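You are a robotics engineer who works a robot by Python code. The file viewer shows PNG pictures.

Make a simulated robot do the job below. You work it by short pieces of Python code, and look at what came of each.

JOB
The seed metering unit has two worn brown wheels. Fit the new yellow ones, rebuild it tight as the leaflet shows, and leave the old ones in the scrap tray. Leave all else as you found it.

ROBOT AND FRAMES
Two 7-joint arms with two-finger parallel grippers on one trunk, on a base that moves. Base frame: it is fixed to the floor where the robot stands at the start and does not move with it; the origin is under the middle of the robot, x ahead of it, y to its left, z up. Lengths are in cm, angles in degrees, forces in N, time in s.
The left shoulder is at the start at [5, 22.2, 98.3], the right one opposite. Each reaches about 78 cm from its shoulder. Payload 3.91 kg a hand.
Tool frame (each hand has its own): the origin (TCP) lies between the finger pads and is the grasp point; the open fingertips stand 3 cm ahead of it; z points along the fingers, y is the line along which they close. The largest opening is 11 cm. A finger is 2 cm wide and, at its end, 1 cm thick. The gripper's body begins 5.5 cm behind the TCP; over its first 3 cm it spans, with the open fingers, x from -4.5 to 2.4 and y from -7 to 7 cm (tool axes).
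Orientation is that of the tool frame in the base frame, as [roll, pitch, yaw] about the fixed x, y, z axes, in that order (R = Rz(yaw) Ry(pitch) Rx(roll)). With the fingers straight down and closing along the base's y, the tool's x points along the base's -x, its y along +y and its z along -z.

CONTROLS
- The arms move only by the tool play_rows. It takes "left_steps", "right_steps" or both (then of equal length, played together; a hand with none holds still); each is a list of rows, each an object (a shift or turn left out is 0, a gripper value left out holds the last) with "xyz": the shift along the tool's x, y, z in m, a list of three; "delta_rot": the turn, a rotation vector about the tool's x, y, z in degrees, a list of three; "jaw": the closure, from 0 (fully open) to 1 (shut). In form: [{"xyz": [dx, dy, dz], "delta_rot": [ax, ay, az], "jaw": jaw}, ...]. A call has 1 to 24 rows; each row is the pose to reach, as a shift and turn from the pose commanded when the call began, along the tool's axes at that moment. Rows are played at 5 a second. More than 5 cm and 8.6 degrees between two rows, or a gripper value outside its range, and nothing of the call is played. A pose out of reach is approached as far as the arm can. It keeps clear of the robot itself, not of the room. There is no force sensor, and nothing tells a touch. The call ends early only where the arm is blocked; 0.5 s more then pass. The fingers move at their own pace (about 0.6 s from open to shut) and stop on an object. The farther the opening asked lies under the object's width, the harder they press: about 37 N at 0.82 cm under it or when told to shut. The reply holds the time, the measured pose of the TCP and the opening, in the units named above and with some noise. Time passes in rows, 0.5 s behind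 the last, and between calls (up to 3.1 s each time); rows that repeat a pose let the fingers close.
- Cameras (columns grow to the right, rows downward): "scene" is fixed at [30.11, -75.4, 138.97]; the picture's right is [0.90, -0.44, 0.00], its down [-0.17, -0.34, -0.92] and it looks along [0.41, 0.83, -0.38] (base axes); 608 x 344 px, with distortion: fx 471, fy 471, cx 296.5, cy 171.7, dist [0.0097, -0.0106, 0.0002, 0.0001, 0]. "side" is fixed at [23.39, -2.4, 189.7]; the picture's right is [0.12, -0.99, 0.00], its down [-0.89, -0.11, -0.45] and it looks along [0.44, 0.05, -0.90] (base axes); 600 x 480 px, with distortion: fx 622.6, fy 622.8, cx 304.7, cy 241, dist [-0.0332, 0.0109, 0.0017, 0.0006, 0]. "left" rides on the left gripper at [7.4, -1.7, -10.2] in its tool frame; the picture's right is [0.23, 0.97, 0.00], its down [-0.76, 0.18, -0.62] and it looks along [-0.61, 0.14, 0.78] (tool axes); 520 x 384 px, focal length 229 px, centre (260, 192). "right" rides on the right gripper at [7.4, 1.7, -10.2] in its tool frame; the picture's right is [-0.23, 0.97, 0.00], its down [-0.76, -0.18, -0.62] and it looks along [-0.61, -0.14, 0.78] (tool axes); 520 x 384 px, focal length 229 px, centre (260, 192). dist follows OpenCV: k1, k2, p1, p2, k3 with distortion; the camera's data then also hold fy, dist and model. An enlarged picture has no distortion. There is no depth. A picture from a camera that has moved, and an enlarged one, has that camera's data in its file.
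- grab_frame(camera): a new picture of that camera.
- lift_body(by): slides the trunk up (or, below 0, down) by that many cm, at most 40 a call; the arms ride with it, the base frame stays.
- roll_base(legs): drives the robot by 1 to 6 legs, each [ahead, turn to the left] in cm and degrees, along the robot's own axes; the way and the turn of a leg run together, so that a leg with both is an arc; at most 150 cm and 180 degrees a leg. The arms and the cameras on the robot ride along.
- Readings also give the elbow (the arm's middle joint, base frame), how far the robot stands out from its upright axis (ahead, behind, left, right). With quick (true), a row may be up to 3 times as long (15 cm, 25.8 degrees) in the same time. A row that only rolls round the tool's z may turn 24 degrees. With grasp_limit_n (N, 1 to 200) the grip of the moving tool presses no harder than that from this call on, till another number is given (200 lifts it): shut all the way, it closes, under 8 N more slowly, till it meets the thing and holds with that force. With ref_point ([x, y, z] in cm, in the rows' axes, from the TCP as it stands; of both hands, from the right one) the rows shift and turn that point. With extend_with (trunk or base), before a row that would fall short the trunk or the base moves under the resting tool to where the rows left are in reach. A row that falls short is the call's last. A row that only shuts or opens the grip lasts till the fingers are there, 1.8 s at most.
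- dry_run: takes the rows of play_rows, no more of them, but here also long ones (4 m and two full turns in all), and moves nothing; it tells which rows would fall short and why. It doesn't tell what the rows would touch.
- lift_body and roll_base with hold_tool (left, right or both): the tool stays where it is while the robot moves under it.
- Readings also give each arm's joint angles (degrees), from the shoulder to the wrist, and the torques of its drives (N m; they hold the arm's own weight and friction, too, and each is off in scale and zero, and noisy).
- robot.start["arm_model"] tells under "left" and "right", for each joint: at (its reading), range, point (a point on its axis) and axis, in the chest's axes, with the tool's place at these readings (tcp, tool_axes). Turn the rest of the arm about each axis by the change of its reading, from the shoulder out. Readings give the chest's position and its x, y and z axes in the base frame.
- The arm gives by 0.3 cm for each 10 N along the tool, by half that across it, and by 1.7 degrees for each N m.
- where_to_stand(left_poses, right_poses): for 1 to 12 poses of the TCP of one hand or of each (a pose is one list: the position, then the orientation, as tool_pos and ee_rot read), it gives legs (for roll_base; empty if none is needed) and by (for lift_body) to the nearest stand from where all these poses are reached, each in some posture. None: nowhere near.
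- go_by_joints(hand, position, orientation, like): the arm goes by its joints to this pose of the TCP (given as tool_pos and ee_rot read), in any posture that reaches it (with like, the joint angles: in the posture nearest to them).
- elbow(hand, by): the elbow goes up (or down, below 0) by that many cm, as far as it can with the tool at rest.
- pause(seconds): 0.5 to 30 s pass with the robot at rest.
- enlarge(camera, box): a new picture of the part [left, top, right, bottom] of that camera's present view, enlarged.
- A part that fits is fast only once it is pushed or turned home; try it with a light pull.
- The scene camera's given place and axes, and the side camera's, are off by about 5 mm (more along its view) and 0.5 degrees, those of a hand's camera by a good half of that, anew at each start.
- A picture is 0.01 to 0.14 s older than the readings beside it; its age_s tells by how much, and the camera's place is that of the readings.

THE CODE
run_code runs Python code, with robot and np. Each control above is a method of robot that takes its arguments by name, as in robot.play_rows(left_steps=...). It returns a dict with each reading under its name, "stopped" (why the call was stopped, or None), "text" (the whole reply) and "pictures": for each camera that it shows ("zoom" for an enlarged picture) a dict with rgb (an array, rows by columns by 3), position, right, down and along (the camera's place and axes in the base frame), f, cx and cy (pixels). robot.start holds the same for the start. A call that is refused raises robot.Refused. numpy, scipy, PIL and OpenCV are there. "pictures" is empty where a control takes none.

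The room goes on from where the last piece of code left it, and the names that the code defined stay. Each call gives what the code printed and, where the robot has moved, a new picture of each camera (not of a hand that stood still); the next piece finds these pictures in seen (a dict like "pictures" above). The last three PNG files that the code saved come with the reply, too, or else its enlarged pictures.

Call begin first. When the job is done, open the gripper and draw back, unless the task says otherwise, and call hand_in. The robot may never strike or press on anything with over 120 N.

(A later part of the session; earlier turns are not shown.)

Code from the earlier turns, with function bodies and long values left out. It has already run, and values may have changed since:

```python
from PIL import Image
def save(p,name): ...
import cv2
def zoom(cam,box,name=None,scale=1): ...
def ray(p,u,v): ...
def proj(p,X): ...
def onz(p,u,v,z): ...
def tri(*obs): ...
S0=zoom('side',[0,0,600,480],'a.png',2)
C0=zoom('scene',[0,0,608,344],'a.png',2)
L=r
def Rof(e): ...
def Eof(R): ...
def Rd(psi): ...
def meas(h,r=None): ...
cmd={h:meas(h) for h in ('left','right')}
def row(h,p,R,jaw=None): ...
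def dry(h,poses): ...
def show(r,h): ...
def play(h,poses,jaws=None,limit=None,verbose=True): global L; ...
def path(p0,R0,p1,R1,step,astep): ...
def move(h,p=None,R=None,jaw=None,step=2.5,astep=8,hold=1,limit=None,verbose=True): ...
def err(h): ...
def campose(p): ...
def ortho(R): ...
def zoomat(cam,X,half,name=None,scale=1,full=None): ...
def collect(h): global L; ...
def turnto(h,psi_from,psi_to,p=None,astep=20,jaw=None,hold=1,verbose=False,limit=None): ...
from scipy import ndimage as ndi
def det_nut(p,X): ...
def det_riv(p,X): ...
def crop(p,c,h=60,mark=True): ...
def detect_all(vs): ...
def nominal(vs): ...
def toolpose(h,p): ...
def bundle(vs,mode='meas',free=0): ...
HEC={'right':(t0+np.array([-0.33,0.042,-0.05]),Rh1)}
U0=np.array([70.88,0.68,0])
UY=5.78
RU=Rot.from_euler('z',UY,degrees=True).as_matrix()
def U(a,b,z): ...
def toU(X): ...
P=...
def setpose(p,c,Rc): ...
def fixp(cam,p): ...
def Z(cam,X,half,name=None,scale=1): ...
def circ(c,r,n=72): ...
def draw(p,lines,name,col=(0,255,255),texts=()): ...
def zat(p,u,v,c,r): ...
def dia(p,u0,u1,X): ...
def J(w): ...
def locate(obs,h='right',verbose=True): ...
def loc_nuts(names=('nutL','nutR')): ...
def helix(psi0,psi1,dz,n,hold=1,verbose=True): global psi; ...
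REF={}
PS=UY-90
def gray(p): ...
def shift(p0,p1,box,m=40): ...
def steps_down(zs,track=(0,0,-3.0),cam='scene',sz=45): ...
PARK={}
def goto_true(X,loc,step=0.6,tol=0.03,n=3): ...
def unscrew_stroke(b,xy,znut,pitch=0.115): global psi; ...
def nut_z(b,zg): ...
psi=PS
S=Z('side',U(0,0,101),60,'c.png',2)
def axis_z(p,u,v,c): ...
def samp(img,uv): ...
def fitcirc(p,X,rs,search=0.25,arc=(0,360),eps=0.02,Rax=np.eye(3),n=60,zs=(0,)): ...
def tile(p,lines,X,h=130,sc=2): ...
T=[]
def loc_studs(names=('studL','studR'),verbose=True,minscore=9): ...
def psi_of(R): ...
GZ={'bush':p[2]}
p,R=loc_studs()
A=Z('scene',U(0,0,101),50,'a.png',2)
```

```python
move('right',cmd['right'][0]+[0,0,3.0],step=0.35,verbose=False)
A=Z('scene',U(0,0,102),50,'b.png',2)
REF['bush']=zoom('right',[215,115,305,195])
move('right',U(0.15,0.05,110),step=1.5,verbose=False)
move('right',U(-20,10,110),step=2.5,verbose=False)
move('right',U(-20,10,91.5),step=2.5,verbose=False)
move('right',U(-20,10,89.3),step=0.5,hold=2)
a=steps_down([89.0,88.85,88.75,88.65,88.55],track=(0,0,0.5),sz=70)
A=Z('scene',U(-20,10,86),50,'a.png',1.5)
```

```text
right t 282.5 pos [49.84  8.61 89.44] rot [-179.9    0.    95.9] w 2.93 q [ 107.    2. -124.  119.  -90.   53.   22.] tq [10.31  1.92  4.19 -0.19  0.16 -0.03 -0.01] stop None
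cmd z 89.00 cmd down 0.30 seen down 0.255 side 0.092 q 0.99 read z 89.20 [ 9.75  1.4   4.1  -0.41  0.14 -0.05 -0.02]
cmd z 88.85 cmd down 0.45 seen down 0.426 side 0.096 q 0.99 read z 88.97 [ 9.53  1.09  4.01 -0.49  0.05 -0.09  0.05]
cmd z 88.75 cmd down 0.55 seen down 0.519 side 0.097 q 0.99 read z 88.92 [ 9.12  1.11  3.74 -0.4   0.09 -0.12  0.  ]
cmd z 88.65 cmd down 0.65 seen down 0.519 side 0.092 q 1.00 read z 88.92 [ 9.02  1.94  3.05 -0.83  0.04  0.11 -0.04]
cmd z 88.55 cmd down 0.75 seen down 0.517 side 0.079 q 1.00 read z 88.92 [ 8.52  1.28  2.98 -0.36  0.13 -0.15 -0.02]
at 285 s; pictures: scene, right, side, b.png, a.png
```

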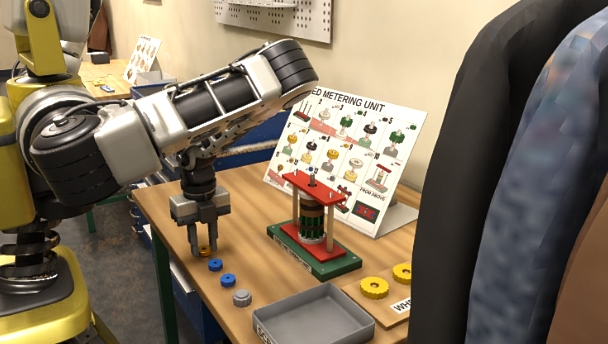

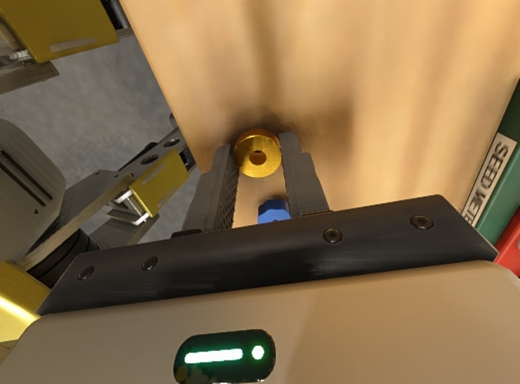

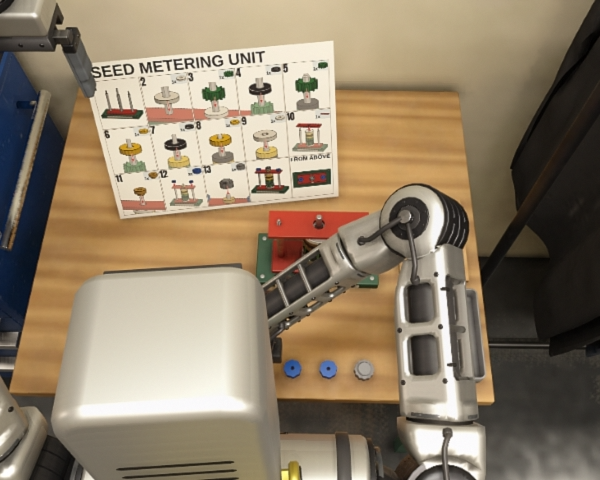

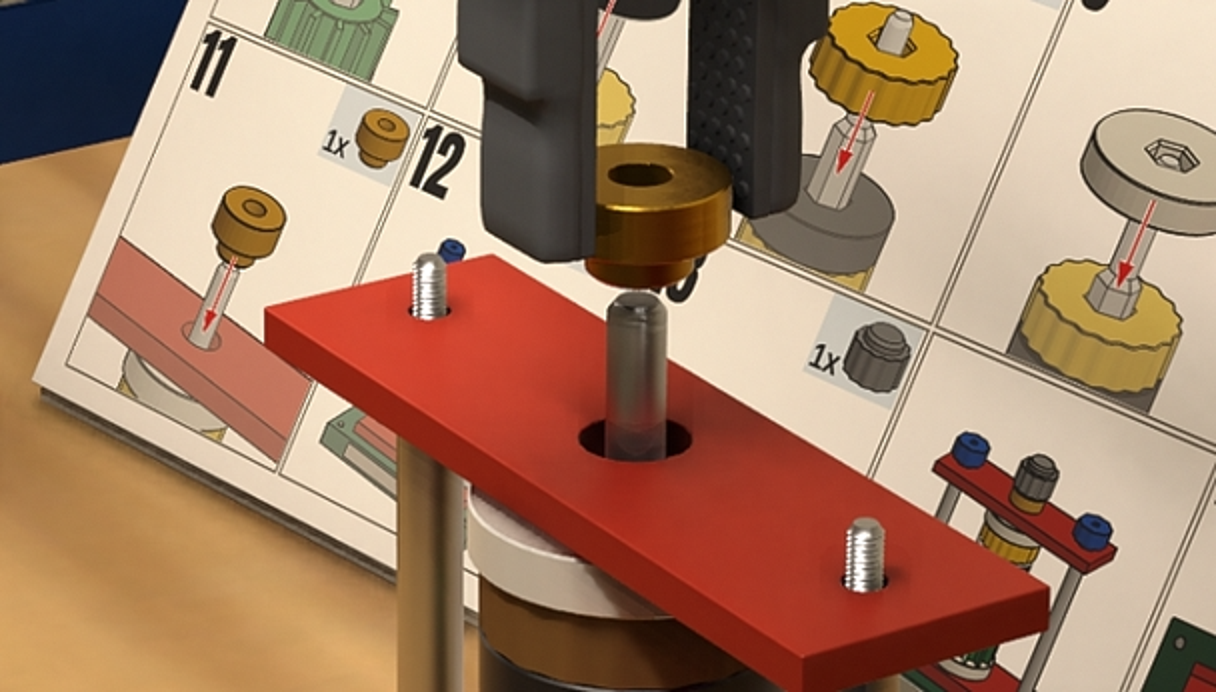

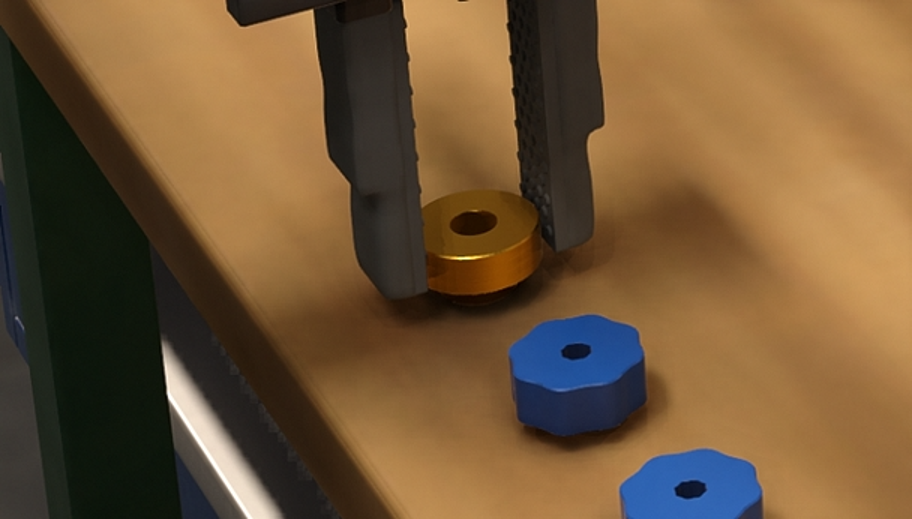

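```python
move('right',U(-20,10,88.72),verbose=False)
PARK['bush']=(cmd['right'][0].copy(),psi,meas('right')[0])
move('right',jaw=J(4.5),hold=3,verbose=False)
move('right',U(-20,10,93),step=1.2,verbose=False)
move('right',U(-20,10,109),step=3,verbose=False)
move('right',U(0.15,0.07,109),step=3,jaw=J(6.6),verbose=False)
cmd['left']=meas('left')
print(dry('left',[([54,44,136],cmd['left'][1])]))
move('left',[54,44,136],step=2.5); print(L['left_elbow'])
print(dry('right',[(U(-11,21,109),Rd(PS)),(U(-11,21,88),Rd(PS))]))
move('right',U(0.15,0.07,106),step=1,hold=2,verbose=False); loc_studs()
move('right',U(0.15,0.07,103),step=0.6,hold=2,verbose=False)
p,R=goto_true(U(0,0,102.55),lambda:loc_studs(('studL',)),tol=0.05)
A=Z('scene',U(0,0,101),50,'a.png',2)
```

```text
left hand would fall short: row 1 (row 1: joint 1, 6 at its end (1 is at the shoulder); short by 1.6 cm and 0.0 degrees; another posture of the arm reaches the last pose; with extend_with the robot looks for a place from which the rows are in reach)
left t 293.8 pos [ 55.3   42.88 136.07] rot [-180.     0.2 -174.5] w 10.99 q [ 169.   39. -143.   73.  -43.  115. -163.] tq [ 7.8  -6.48  3.08 -2.37  0.    0.    0.03] stop None
[29.95, 46.67, 141.14]
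every row is in reach
true U [-0.077, 0.098, 105.986] true-cmd [-0.229, 0.005, -0.014] rot [0.01 0.15 0.08] res [0.002, -0.0, -0.002, 0.0]
true U [-0.064, -0.0, 103.08] true-cmd [-0.206, -0.091, 0.08] rot [-0.02  0.18  0.13] res [0.0, 0.0]
true U [0.079, 0.04, 102.57] true-cmd [-0.132, -0.043, 0.1] rot [-0.02  0.2   0.12] res [-0.0, 0.0]
true U [-0.062, 0.013, 102.512] true-cmd [-0.195, -0.036, 0.061] rot [-0.03  0.14  0.11] res [0.0, 0.0]
at 299 s; pictures: scene, right, left, side, a.png
```

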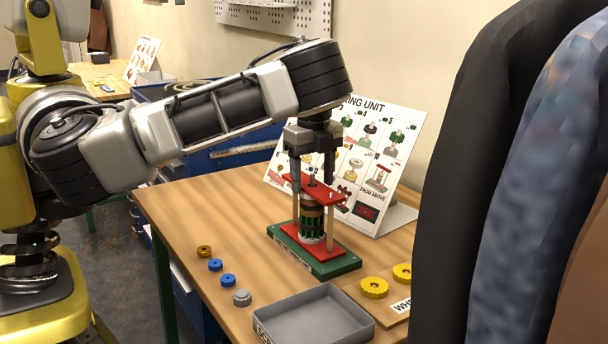

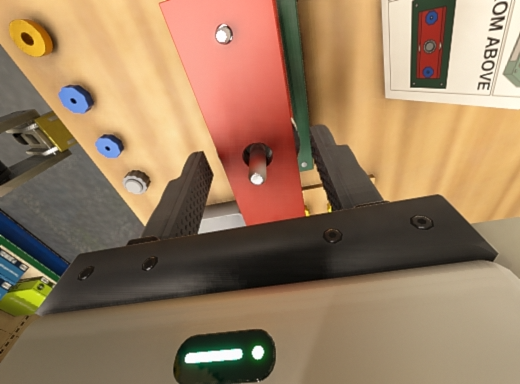

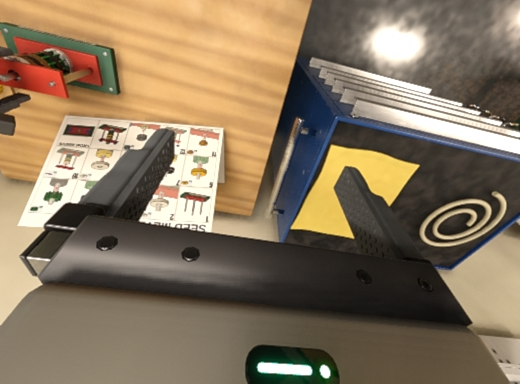

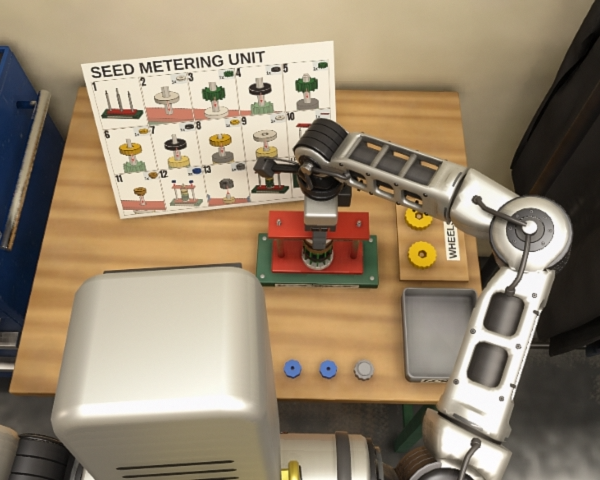

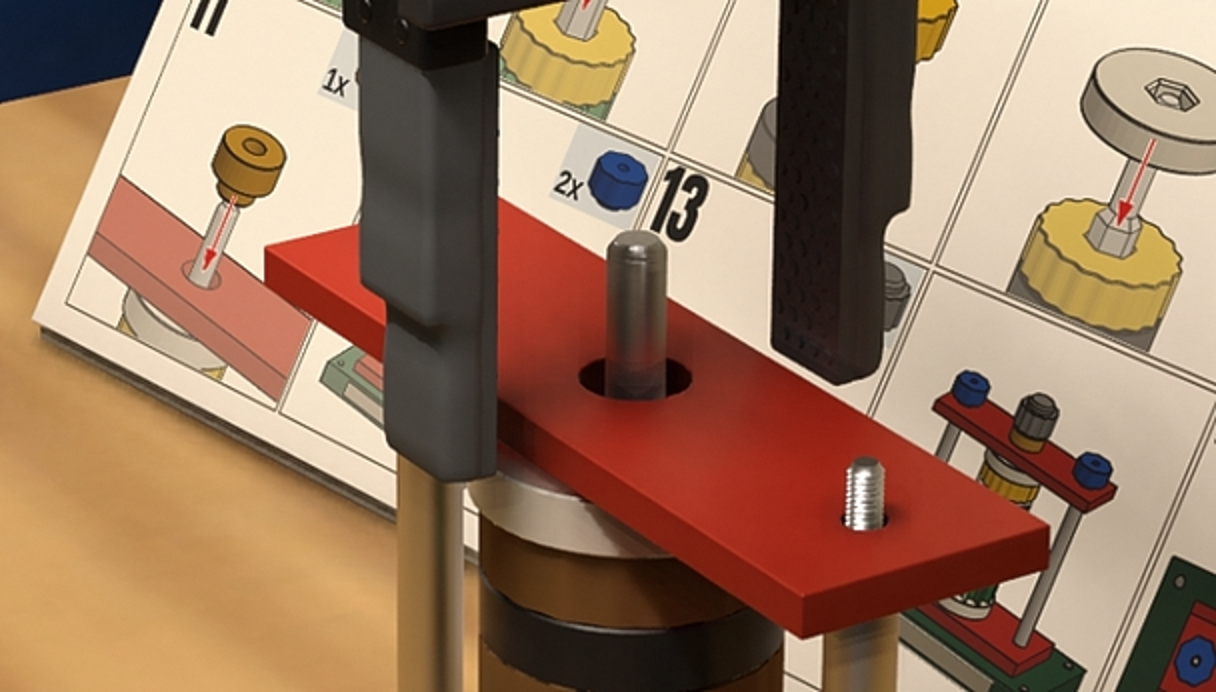

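```python
cmd['left']=meas('left')
move('right',cmd['right'][0]+[0.03,0,0.04],jaw=J(5.2),hold=1,verbose=False)
move('right',jaw=1,hold=5,limit=200); p,R=loc_studs(('studL',)); GZ['plate']=p[2]
REF['plate0']=fixp('right',zoom('right',[150,0,370,220]))
move('right',cmd['right'][0]+[0,0,0.5],step=0.12); p,R=loc_studs(('studL',))
move('right',cmd['right'][0]+[0,0,0.7],step=0.15); p,R=loc_studs(('studL',))
A=Z('scene',U(0,0,101),50,'a.png',2)
B=zoom('right',[150,0,370,220],'b.png',2)
```

```text
right t 301.1 pos [ 71.01   0.72 102.54] rot [-179.8    0.    95.9] w 4.75 q [ 110.   24. -112.   90.  -71.   77.  -31.] tq [12.93  0.14  5.13 -1.91  0.15 -0.04 -0.01] stop None
true U [0.009, -0.043, 102.556] true-cmd [-0.212, -0.079, 0.028] rot [-0.03  0.16  0.15] res [-0.0, 0.0]
right t 302.4 pos [ 70.99   0.61 103.13] rot [-179.8    0.    95.9] w 4.75 q [ 111.   24. -112.   90.  -70.   78.  -31.] tq [13.95  0.67  5.66 -2.2   0.2   0.02 -0.04] stop None
true U [0.011, -0.057, 103.032] true-cmd [-0.208, -0.092, 0.003] rot [-0.03  0.21  0.1 ] res [-0.0, -0.0]
right t 303.8 pos [ 70.93   0.73 103.66] rot [-179.8    0.    95.9] w 4.75 q [ 112.   24. -111.   89.  -70.   79.  -31.] tq [13.93  0.    5.67 -2.28  0.19  0.03 -0.02] stop None
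true U [0.035, -0.075, 103.75] true-cmd [-0.182, -0.108, 0.021] rot [-0.1   0.17  0.1 ] res [0.0, 0.0]
at 304 s; pictures: scene, right, side, a.png, b.png
```

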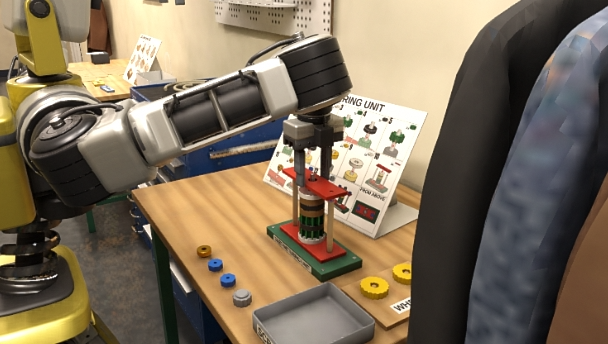

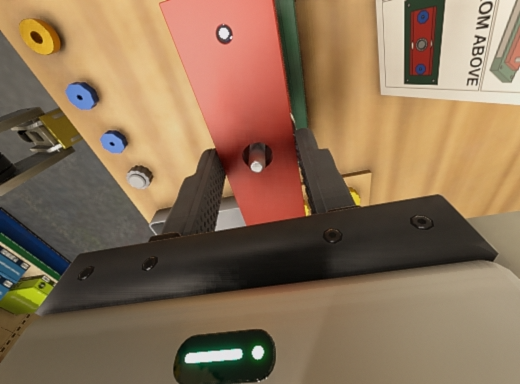

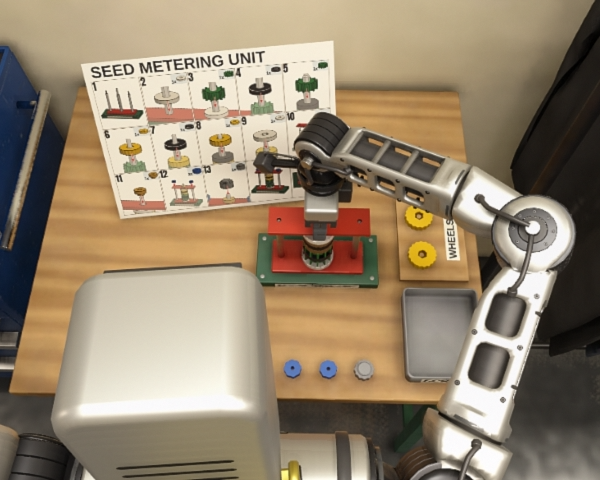

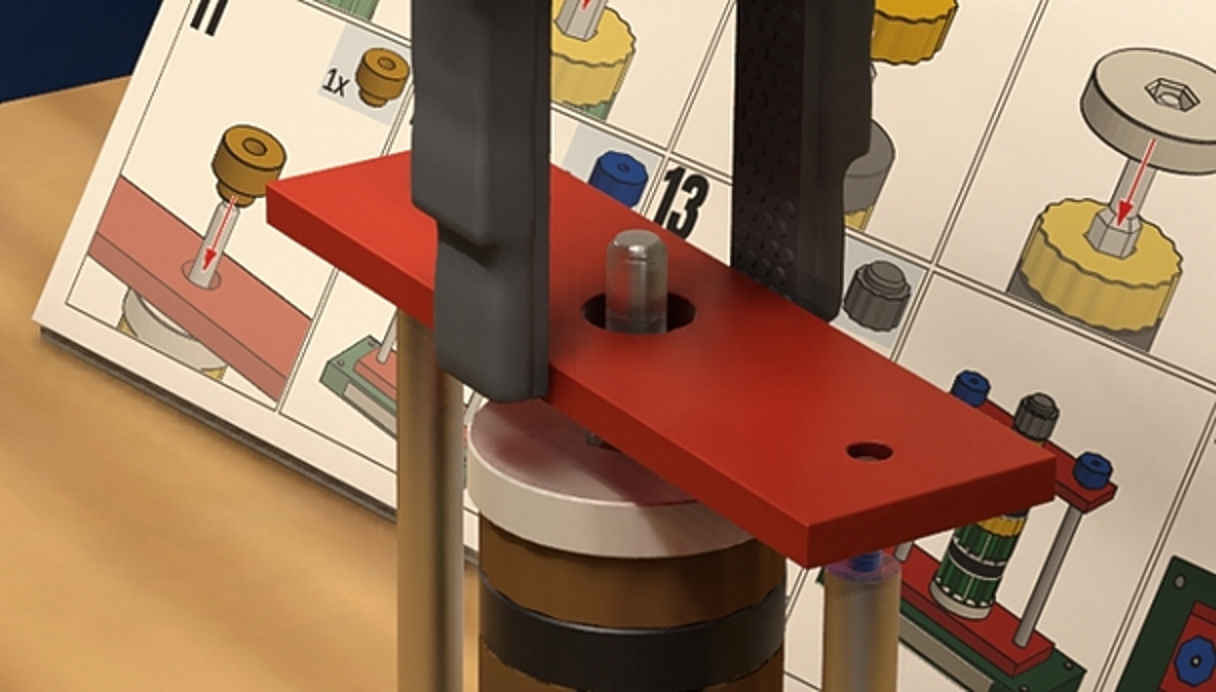

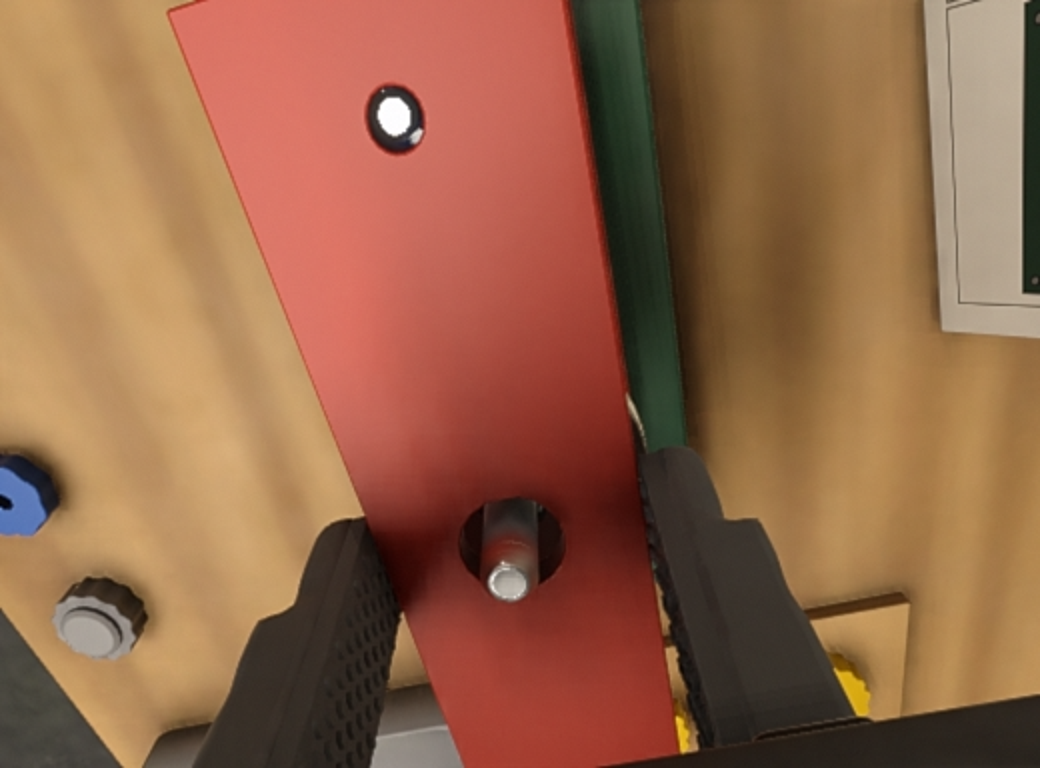

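```python
move('right',cmd['right'][0]+[0,0,2.6],step=0.3,verbose=False)
move('right',U(0.15,0.05,109.5),step=1.2,verbose=False)
move('right',U(-11,21,109.5),step=2.5,verbose=False)
move('right',U(-11,21,91),step=2.0,verbose=False); print(L['right_elbow'])
move('right',U(-11,21,88.5),step=0.5,hold=2)
a=steps_down([88.2,88.1,88.0,87.9,87.8],track=(0,0,0.5),sz=70)
A=Z('scene',U(-11,21,86),50,'a.png',1.5)
```

```text
[57.26, -5.44, 122.99]
right t 313.4 pos [57.57 20.6  88.52] rot [-179.8    0.    95.9] w 4.75 q [  98.  -14. -120.   81.  -75.   60.   -2.] tq [12.09  1.44  5.07 -1.32  0.14 -0.05  0.05] stop None
cmd z 88.20 cmd down 0.30 seen down 0.179 side 0.015 q 1.00 read z 88.28 [11.49  0.87  4.78 -1.7   0.14 -0.02 -0.01]
cmd z 88.10 cmd down 0.40 seen down 0.290 side 0.013 q 1.00 read z 88.14 [11.65  1.32  4.28 -1.22  0.09  0.02  0.  ]
cmd z 88.00 cmd down 0.50 seen down 0.329 side 0.032 q 0.99 read z 88.14 [10.57  1.02  3.98 -1.49  0.24  0.12 -0.09]
cmd z 87.90 cmd down 0.60 seen down 0.329 side 0.032 q 1.00 read z 88.14 [10.18  1.16  3.43 -0.94  0.06 -0.17  0.02]
cmd z 87.80 cmd down 0.70 seen down 0.329 side 0.031 q 1.00 read z 88.14 [ 9.54  0.98  3.   -0.89  0.02 -0.27  0.02]
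at 316 s; pictures: scene, right, side, a.png
```

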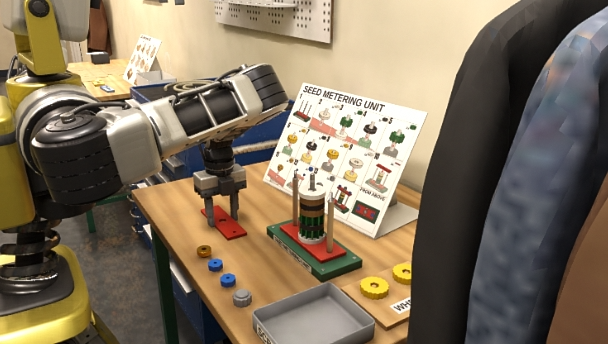

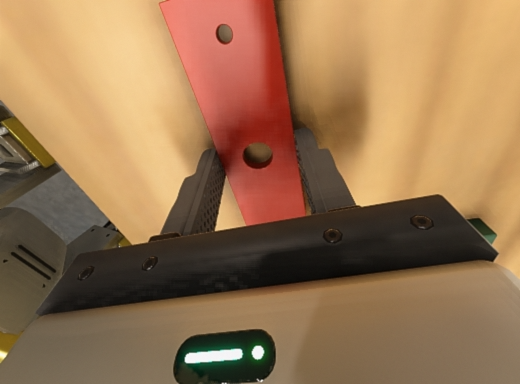

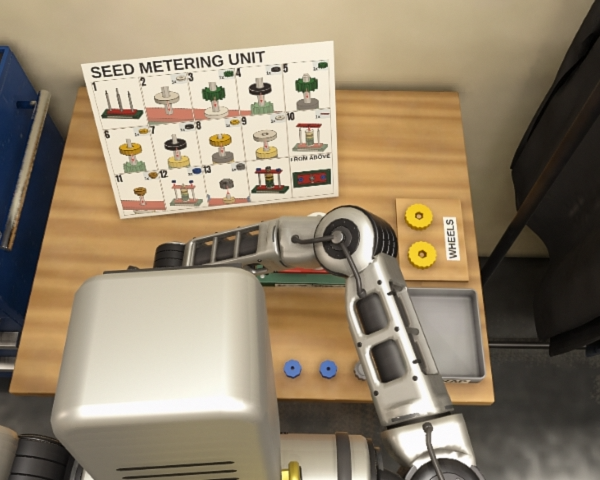

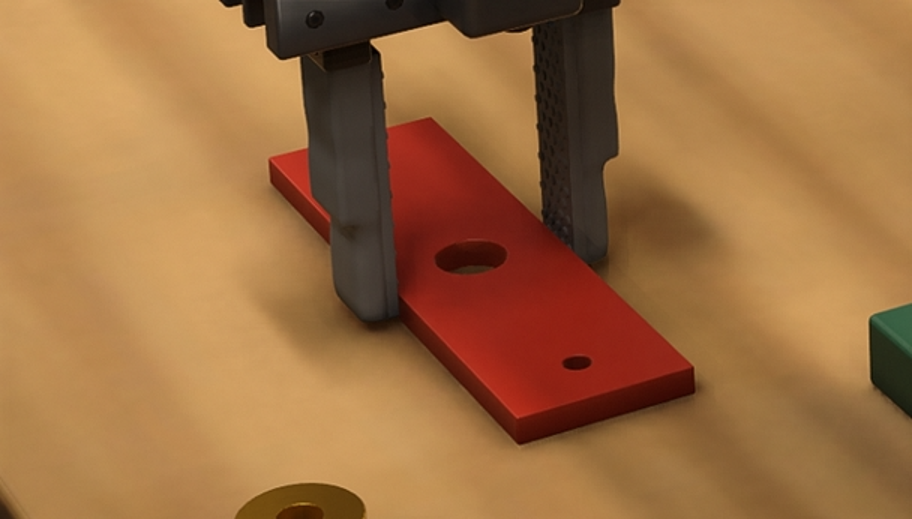

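```python
move('right',U(-11,21,88.03),verbose=False)
PARK['plate']=(cmd['right'][0].copy(),psi,meas('right')[0])
move('right',jaw=J(6.8),hold=3,verbose=False)
move('right',U(-11,21,93),step=1.2,verbose=False)
move('right',U(-11,21,109),step=3,verbose=False)
move('right',U(0.17,0.07,109),step=3,jaw=J(7.4),verbose=False)
move('right',U(0.17,0.07,106),step=1,hold=2,verbose=False); p,R=loc_studs()
def truep(z,p,R,h='right'):
    t,Rh=HEC[h]; return setpose(z,p+R@t,R@Rh)
def rectify(p,X,half=3.2,ppc=120,Rax=None):
    Rax=RU if Rax is None else Rax
    n=int(2*half*ppc); g=(np.arange(n)-(n-1)/2)/ppc
    # picture up = +a, picture left = +b (seen from above)
    bb,aa=np.meshgrid(-g,-g)
    W=np.array(X)+aa[...,None]*Rax[:,0]+bb[...,None]*Rax[:,1]
    uv=proj(p,W).astype(np.float32)
    return cv2.remap(p['rgb'],uv[...,0],uv[...,1],cv2.INTER_CUBIC)
z=truep(Z('right',U(0,0,99.2),60),p,R)
Image.fromarray(rectify(z,U(0,0,99.18))).save('a.png')
A=Z('scene',U(0,0,99),50,'b.png',2)
```

```text
true U [-0.014, -0.04, 105.969] true-cmd [-0.172, -0.128, -0.031] rot [-0.06  0.12  0.11] res [0.001, -0.001, -0.001, 0.001]
at 324 s; pictures: scene, right, side, a.png, b.png
```

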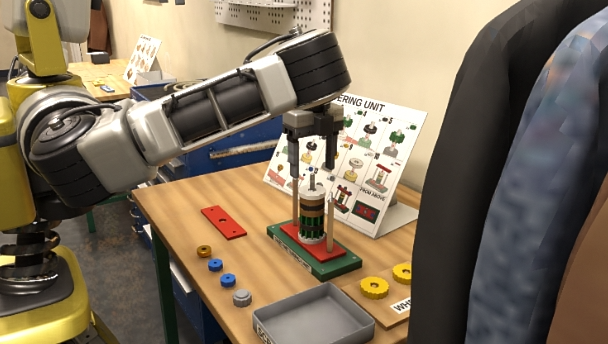

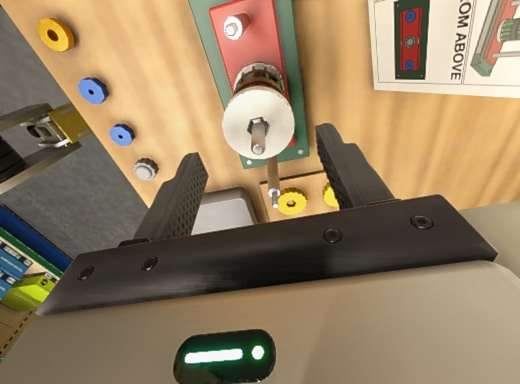

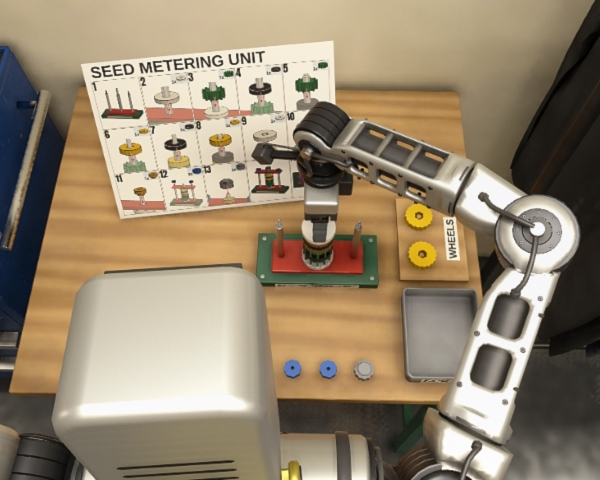

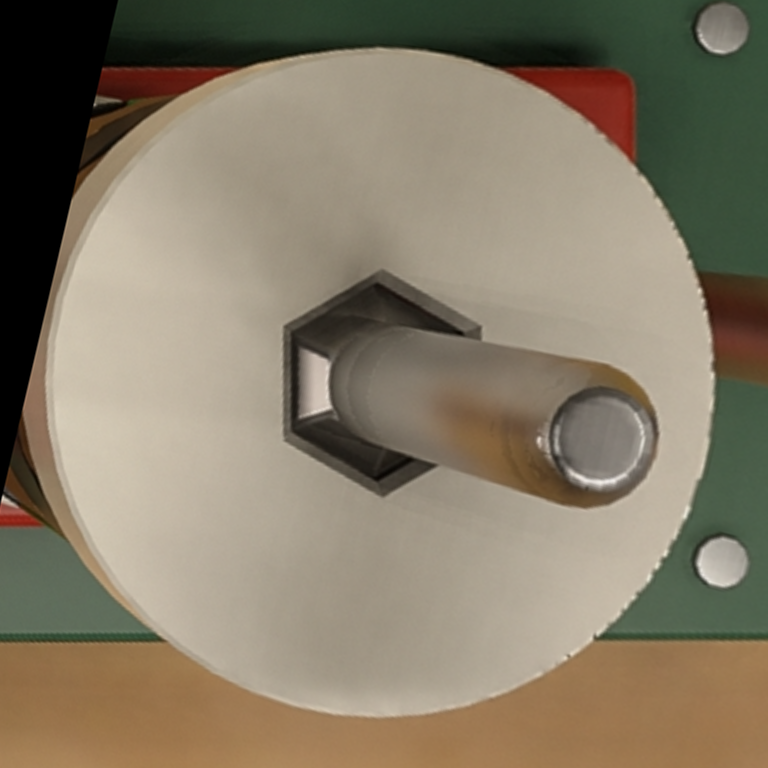

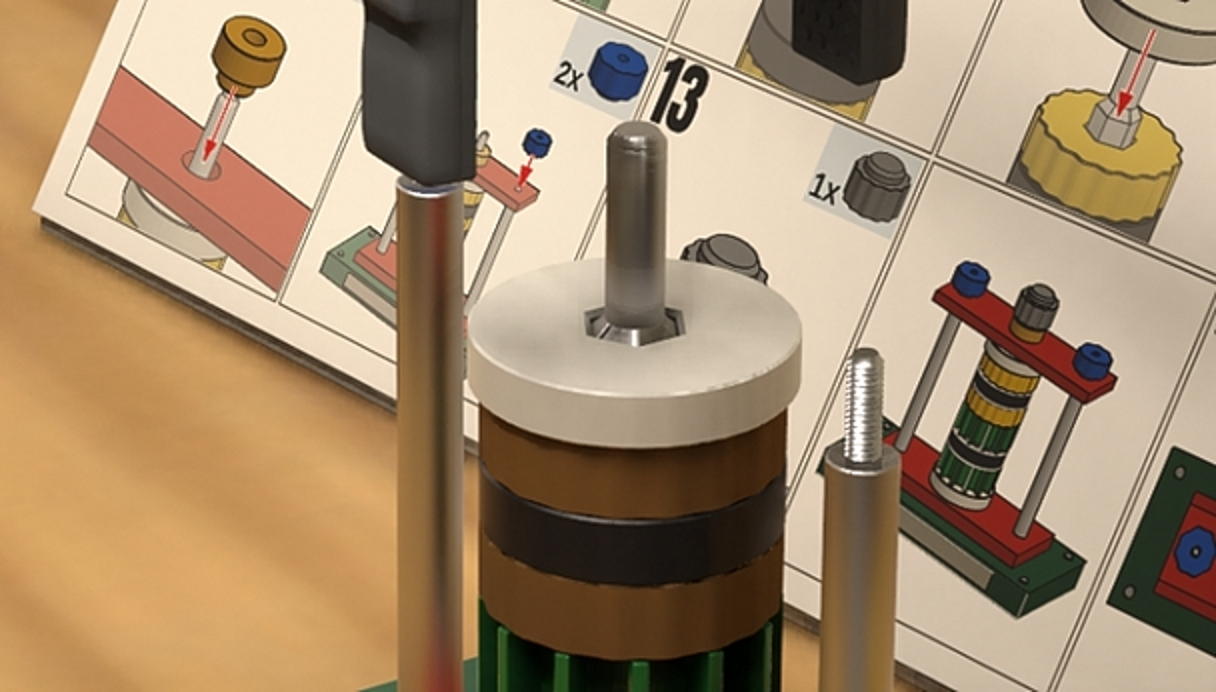

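```python
locL=lambda:loc_studs(('studL',))
def approach(ztrue,w):
    move('right',U(0.17,0.07,ztrue+0.5),step=0.7,hold=2,verbose=False)
    p,R=locL()
    d=U(0,0,ztrue)-p
    move('right',cmd['right'][0]+d,step=0.2,hold=2,verbose=False)
    return locL()
p,R=approach(101.32,5.6)
move('right',jaw=J(6.1),hold=1,verbose=False)
move('right',jaw=1,hold=5,limit=25); p,R=locL(); GZ['washer']=p[2]
move('right',cmd['right'][0]+[0,0,1.2],step=0.15); p,R=locL()
A=Z('scene',U(0,0,99),50,'a.png',2)
B=zoom('right',[190,100,330,210],'b.png',1.5)
```

```text
true U [-0.076, -0.069, 101.788] true-cmd [-0.231, -0.163, -0.032] rot [-0.01  0.08  0.03] res [-0.0, 0.0]
true U [-0.018, 0.054, 101.365] true-cmd [-0.255, -0.111, 0.014] rot [-0.04  0.06  0.12] res [0.0, 0.0]
right t 329.4 pos [ 70.86   0.93 101.43] rot [-179.9    0.1   95.9] w 5.55 q [ 108.   24. -111.   90.  -73.   77.  -30.] tq [12.97  0.23  5.18 -1.61  0.15 -0.04  0.  ] stop None
true U [-0.018, 0.054, 101.375] true-cmd [-0.254, -0.111, 0.024] rot [-0.04  0.06  0.12] res [0.0, 0.0]
right t 331.4 pos [ 71.12   0.77 102.62] rot [-179.9    0.    95.9] w 5.55 q [ 109.   24. -110.   89.  -72.   79.  -30.] tq [13.42  0.22  5.42 -2.03  0.21  0.04 -0.04] stop None
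true U [0.064, 0.084, 102.687] true-cmd [-0.176, -0.073, 0.135] rot [-0.06  0.15  0.15] res [-0.0, -0.0]
at 331 s; pictures: scene, right, side, a.png, b.png
```

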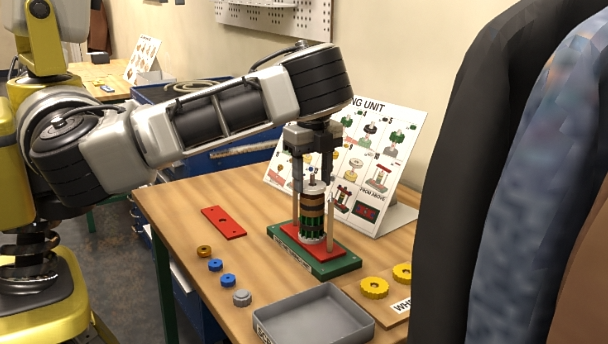

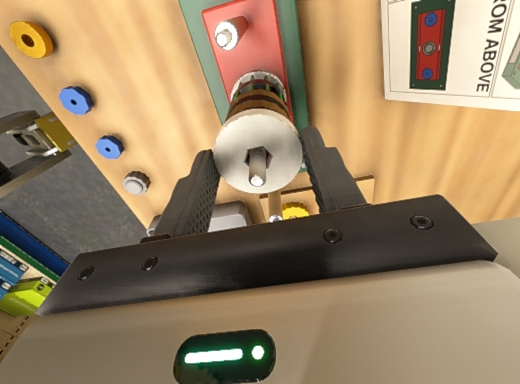

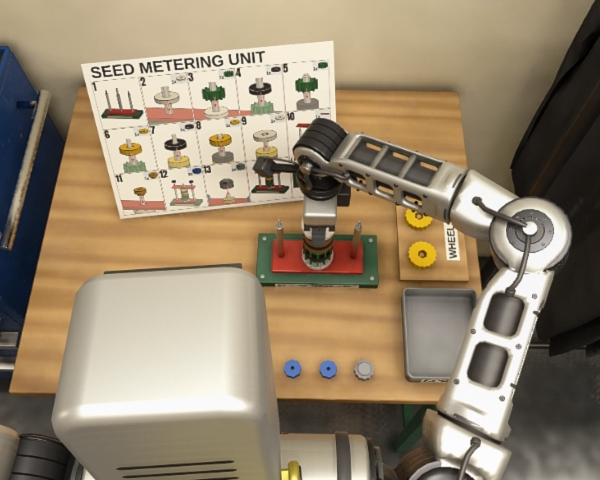

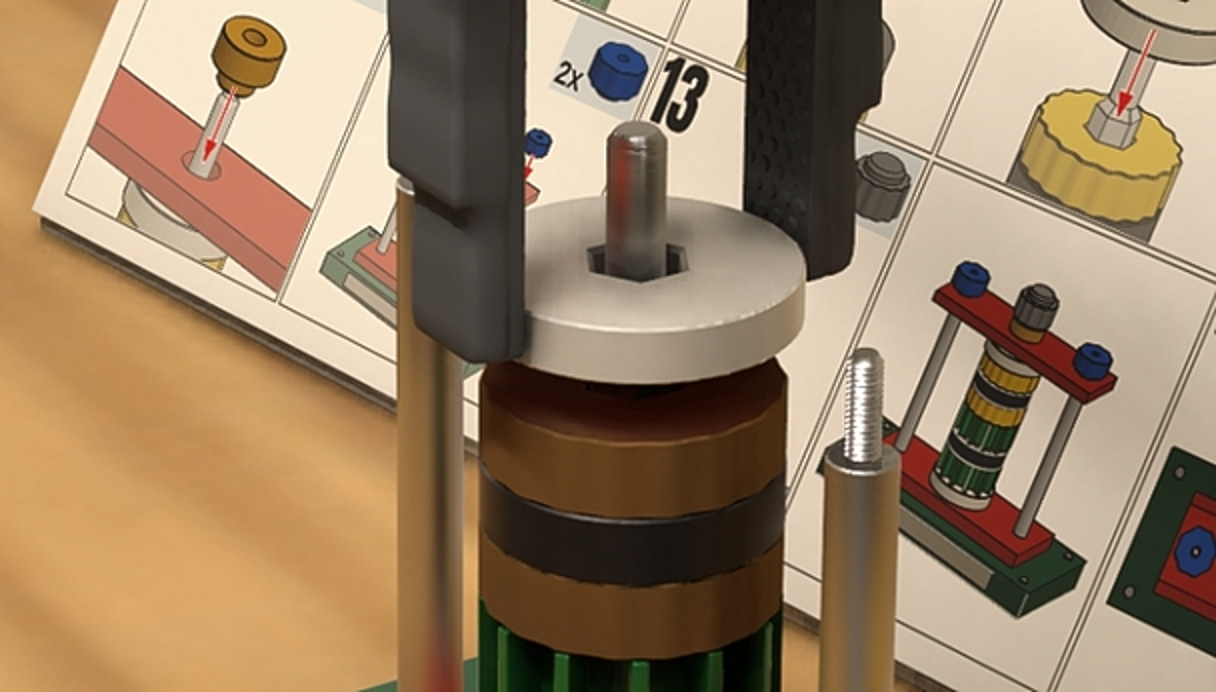

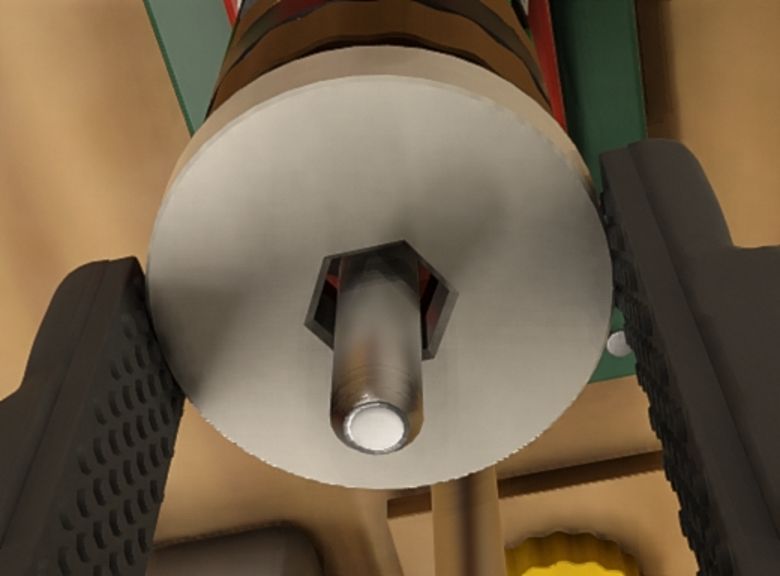

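```python
move('right',cmd['right'][0]+[0,0,3.8],step=0.35,verbose=False)
REF['washer']=zoom('right',[190,100,330,210])
move('right',U(0.17,0.07,109),step=1.2,verbose=False)
move('right',U(-12.5,-5,109),step=2.5,verbose=False)
move('right',U(-12.5,-5,91),step=2.0,verbose=False); print(L['right_elbow'])
move('right',U(-12.5,-5,88.6),step=0.5,hold=2)
a=steps_down([88.3,88.2,88.1,88.0],track=(0,0,0.5),sz=70)
A=Z('scene',U(-12.5,-5,86),50,'a.png',1.5)
```

```text
[55.45, -31.21, 122.34]
right t 340.5 pos [58.73 -5.51 88.6 ] rot [-179.9    0.    95.8] w 5.55 q [  99.   38. -123.  121.  -98.   63.   -8.] tq [ 9.87 -0.51  4.46  0.61  0.08 -0.02  0.04] stop None
cmd z 88.30 cmd down 0.30 seen down 0.327 side 0.036 q 0.99 read z 88.33 [ 9.92 -0.43  4.33  0.3   0.08 -0.1   0.01]
cmd z 88.20 cmd down 0.40 seen down 0.356 side 0.028 q 1.00 read z 88.33 [ 9.8  -0.06  4.43  0.41  0.09 -0.06  0.02]
cmd z 88.10 cmd down 0.50 seen down 0.442 side 0.023 q 0.99 read z 88.27 [10.27 -0.22  4.2   0.55  0.12 -0.06  0.02]
cmd z 88.00 cmd down 0.60 seen down 0.435 side -0.042 q 0.99 read z 88.27 [ 9.24  0.09  3.41  0.42  0.11 -0.39 -0.05]
at 343 s; pictures: scene, right, side, a.png
```

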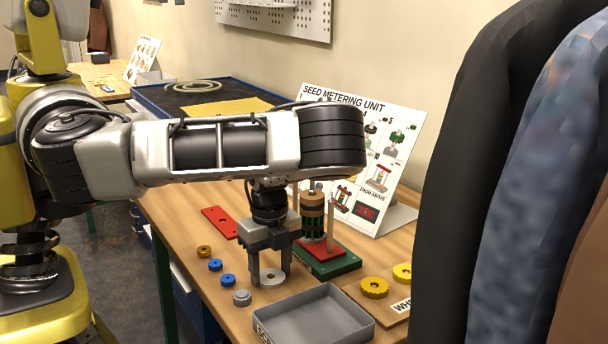

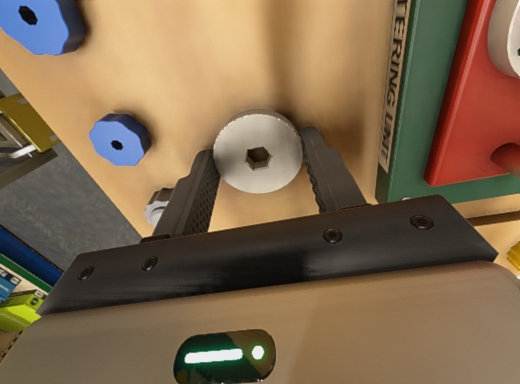

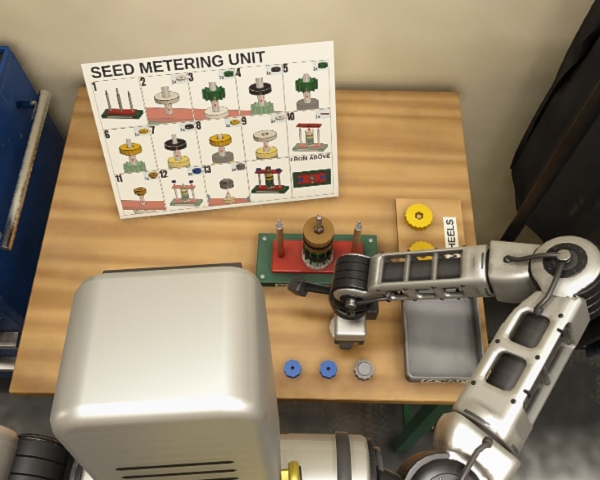

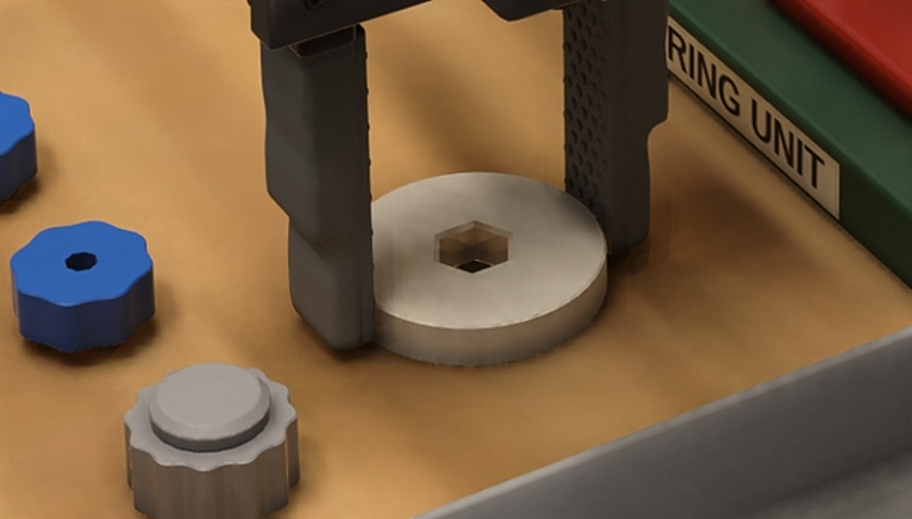

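```python
move('right',U(-12.5,-5,88.1),verbose=False)
PARK['washer']=(cmd['right'][0].copy(),psi,meas('right')[0])
move('right',jaw=J(7.0),hold=3,verbose=False)
move('right',U(-12.5,-5,93),step=1.2,verbose=False)
move('right',U(-12.5,-5,112),step=3,verbose=False)
turnto('right',psi,UY+40,p=U(-12.5,-5,112)); psi=UY+40
K1=fixp('right',zoom('right',[0,0,520,384]))
move('right',U(-3,-12,112),verbose=False)
K2=fixp('right',zoom('right',[0,0,520,384]))
print(L['right_elbow'])
Image.fromarray(np.hstack([K1['rgb'],K2['rgb']])).resize((2080,768),Image.BICUBIC).save('a.png')
```

```text
[52.74, -34.43, 125.09]
at 351 s; pictures: scene, right, side
```

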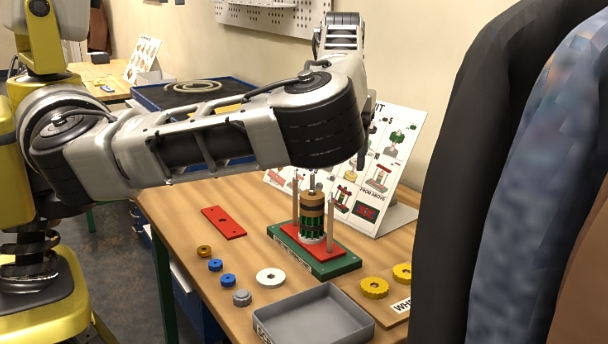

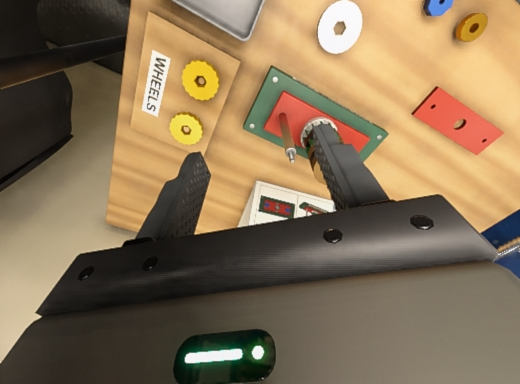

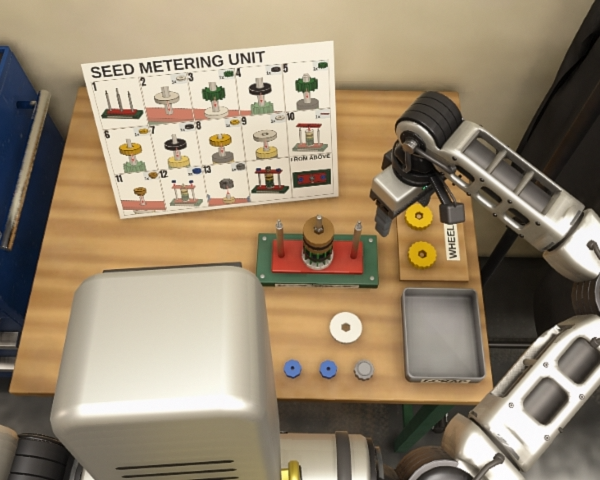

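```python
Image.fromarray(np.hstack([K1['rgb'][:300,:300],K2['rgb'][:300,:300]])).resize((1500,750),Image.BICUBIC).point(lambda v:min(255,int(255*(v/255)**0.6))).save('b.png')
S0f=fixp('side',S0); C0f=fixp('scene',C0)
# post: plane from side cam through post line, plane from hand cam through post line
def plane(p,a,b):
    o,d1=ray(p,*a); _,d2=ray(p,*b); n=np.cross(d1,d2); return n/np.linalg.norm(n),o
n1,o1=plane(S0f,(965,560),(1195,130)); n2,o2=plane(K2,(0,74),(110,47))
for z in (0,60,120):
    print(z,np.linalg.solve([n1[:2],n2[:2]],[n1@o1-n1[2]*z,n2@o2-n2[2]*z]))
for uv in [(822,680),(830,450),(870,300),(935,100),(1020,25)]:
    o,d=ray(C0f,*uv); print(uv,[ (o+d*(y-o[1])/d[1]).round(0).tolist() for y in (-50,-45,-40)])
print(tri((S0f,1018,338),(K2,72,135)))
```

```text
0 [ 88.31 -42.28]
60 [ 83.06 -36.89]
120 [ 77.8  -31.49]
(822, 680) [[54.0, -50.0, 108.0], [59.0, -45.0, 102.0], [64.0, -40.0, 97.0]]
(830, 450) [[53.0, -50.0, 120.0], [58.0, -45.0, 117.0], [62.0, -40.0, 113.0]]
(870, 300) [[54.0, -50.0, 127.0], [59.0, -45.0, 124.0], [64.0, -40.0, 122.0]]
(935, 100) [[56.0, -50.0, 134.0], [61.0, -45.0, 133.0], [67.0, -40.0, 132.0]]
(1020, 25) [[60.0, -50.0, 136.0], [66.0, -45.0, 136.0], [72.0, -40.0, 136.0]]
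(array([103.95, -39.15,  73.7 ]), [0.07, 0.07])
at 351 s; pictures: b.png
```

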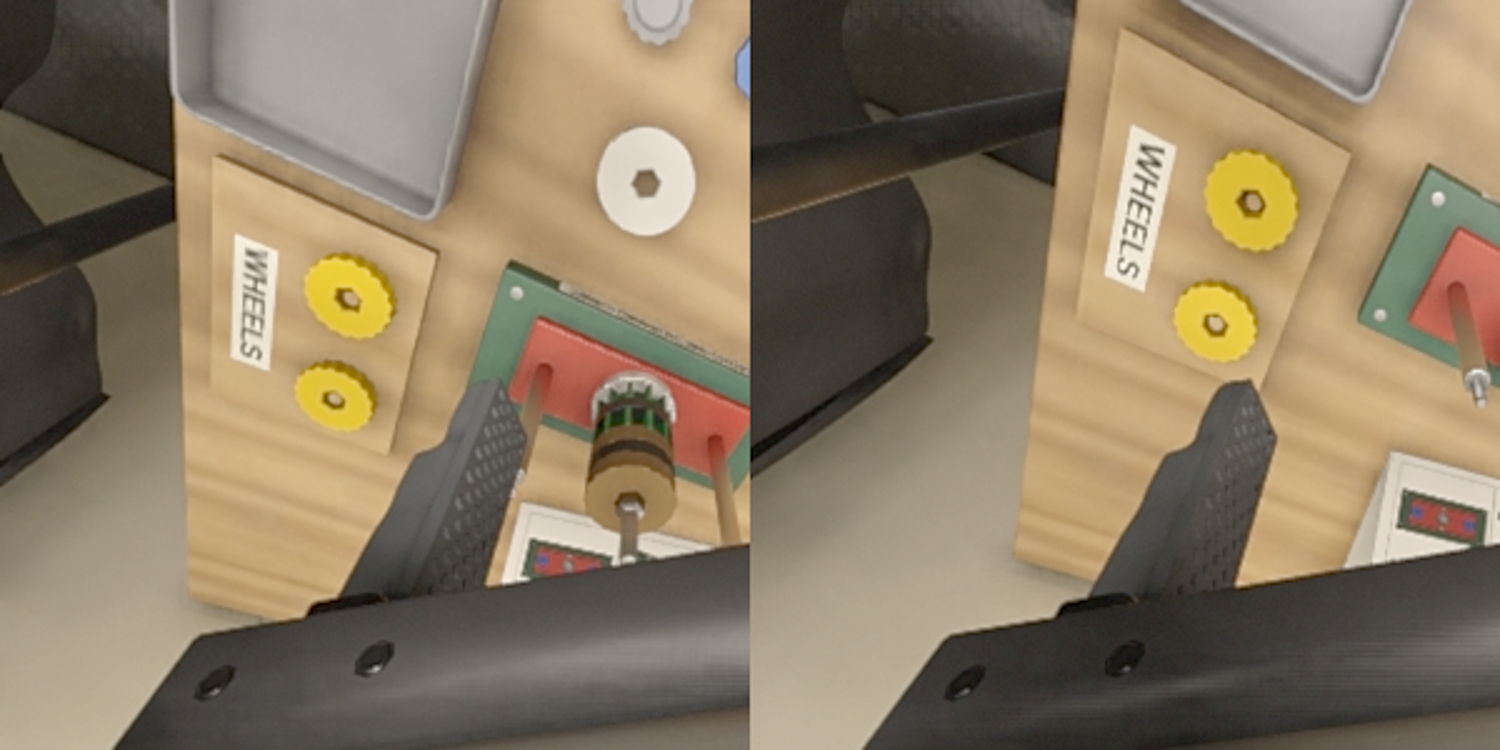

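```python
turnto('right',psi,PS,p=U(0.2,0.09,110)); psi=PS
move('right',U(0.2,0.09,106),step=1.2,hold=2,verbose=False); p,R=loc_studs()
z=truep(Z('right',U(0,0,98.2),60),p,R)
Image.fromarray(rectify(z,U(0,0,98.17))).save('b.png')
p,R=approach(100.0,5.1)
move('right',jaw=J(5.7),hold=1,verbose=False)
move('right',jaw=1,hold=5,limit=25); p,R=locL(); GZ['br2']=p[2]
move('right',cmd['right'][0]+[0,0,1.0],step=0.15); p,R=locL()
A=Z('scene',U(0,0,99),50,'a.png',2)
```

```text
true U [-0.028, 0.027, 106.086] true-cmd [-0.221, -0.086, 0.086] rot [-0.04  0.34  0.09] res [-0.0, -0.0, 0.0, 0.0]
true U [-0.024, -0.068, 100.461] true-cmd [-0.179, -0.156, -0.039] rot [0.02 0.32 0.12] res [-0.0, 0.0]
true U [0.054, 0.078, 100.04] true-cmd [-0.133, -0.074, 0.001] rot [-0.02  0.45  0.2 ] res [0.0, 0.0]
right t 362.2 pos [ 70.9    0.79 100.  ] rot [-179.5   -0.1   96. ] w 5.12 q [ 104.   25. -108.   90.  -76.   79.  -29.] tq [13.1   0.34  5.32 -1.37  0.15 -0.04  0.  ] stop None
true U [0.038, 0.068, 100.05] true-cmd [-0.148, -0.085, 0.011] rot [-0.01  0.46  0.2 ] res [0.0, 0.0]
right t 363.9 pos [ 70.9    0.88 101.05] rot [-179.5   -0.1   96. ] w 5.12 q [ 105.   25. -108.   90.  -76.   80.  -29.] tq [13.4   0.55  5.52 -1.64  0.23  0.06 -0.04] stop None
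true U [0.019, 0.089, 101.094] true-cmd [-0.169, -0.066, 0.055] rot [-0.04  0.44  0.24] res [-0.0, 0.0]
at 364 s; pictures: scene, right, side, b.png, a.png
```

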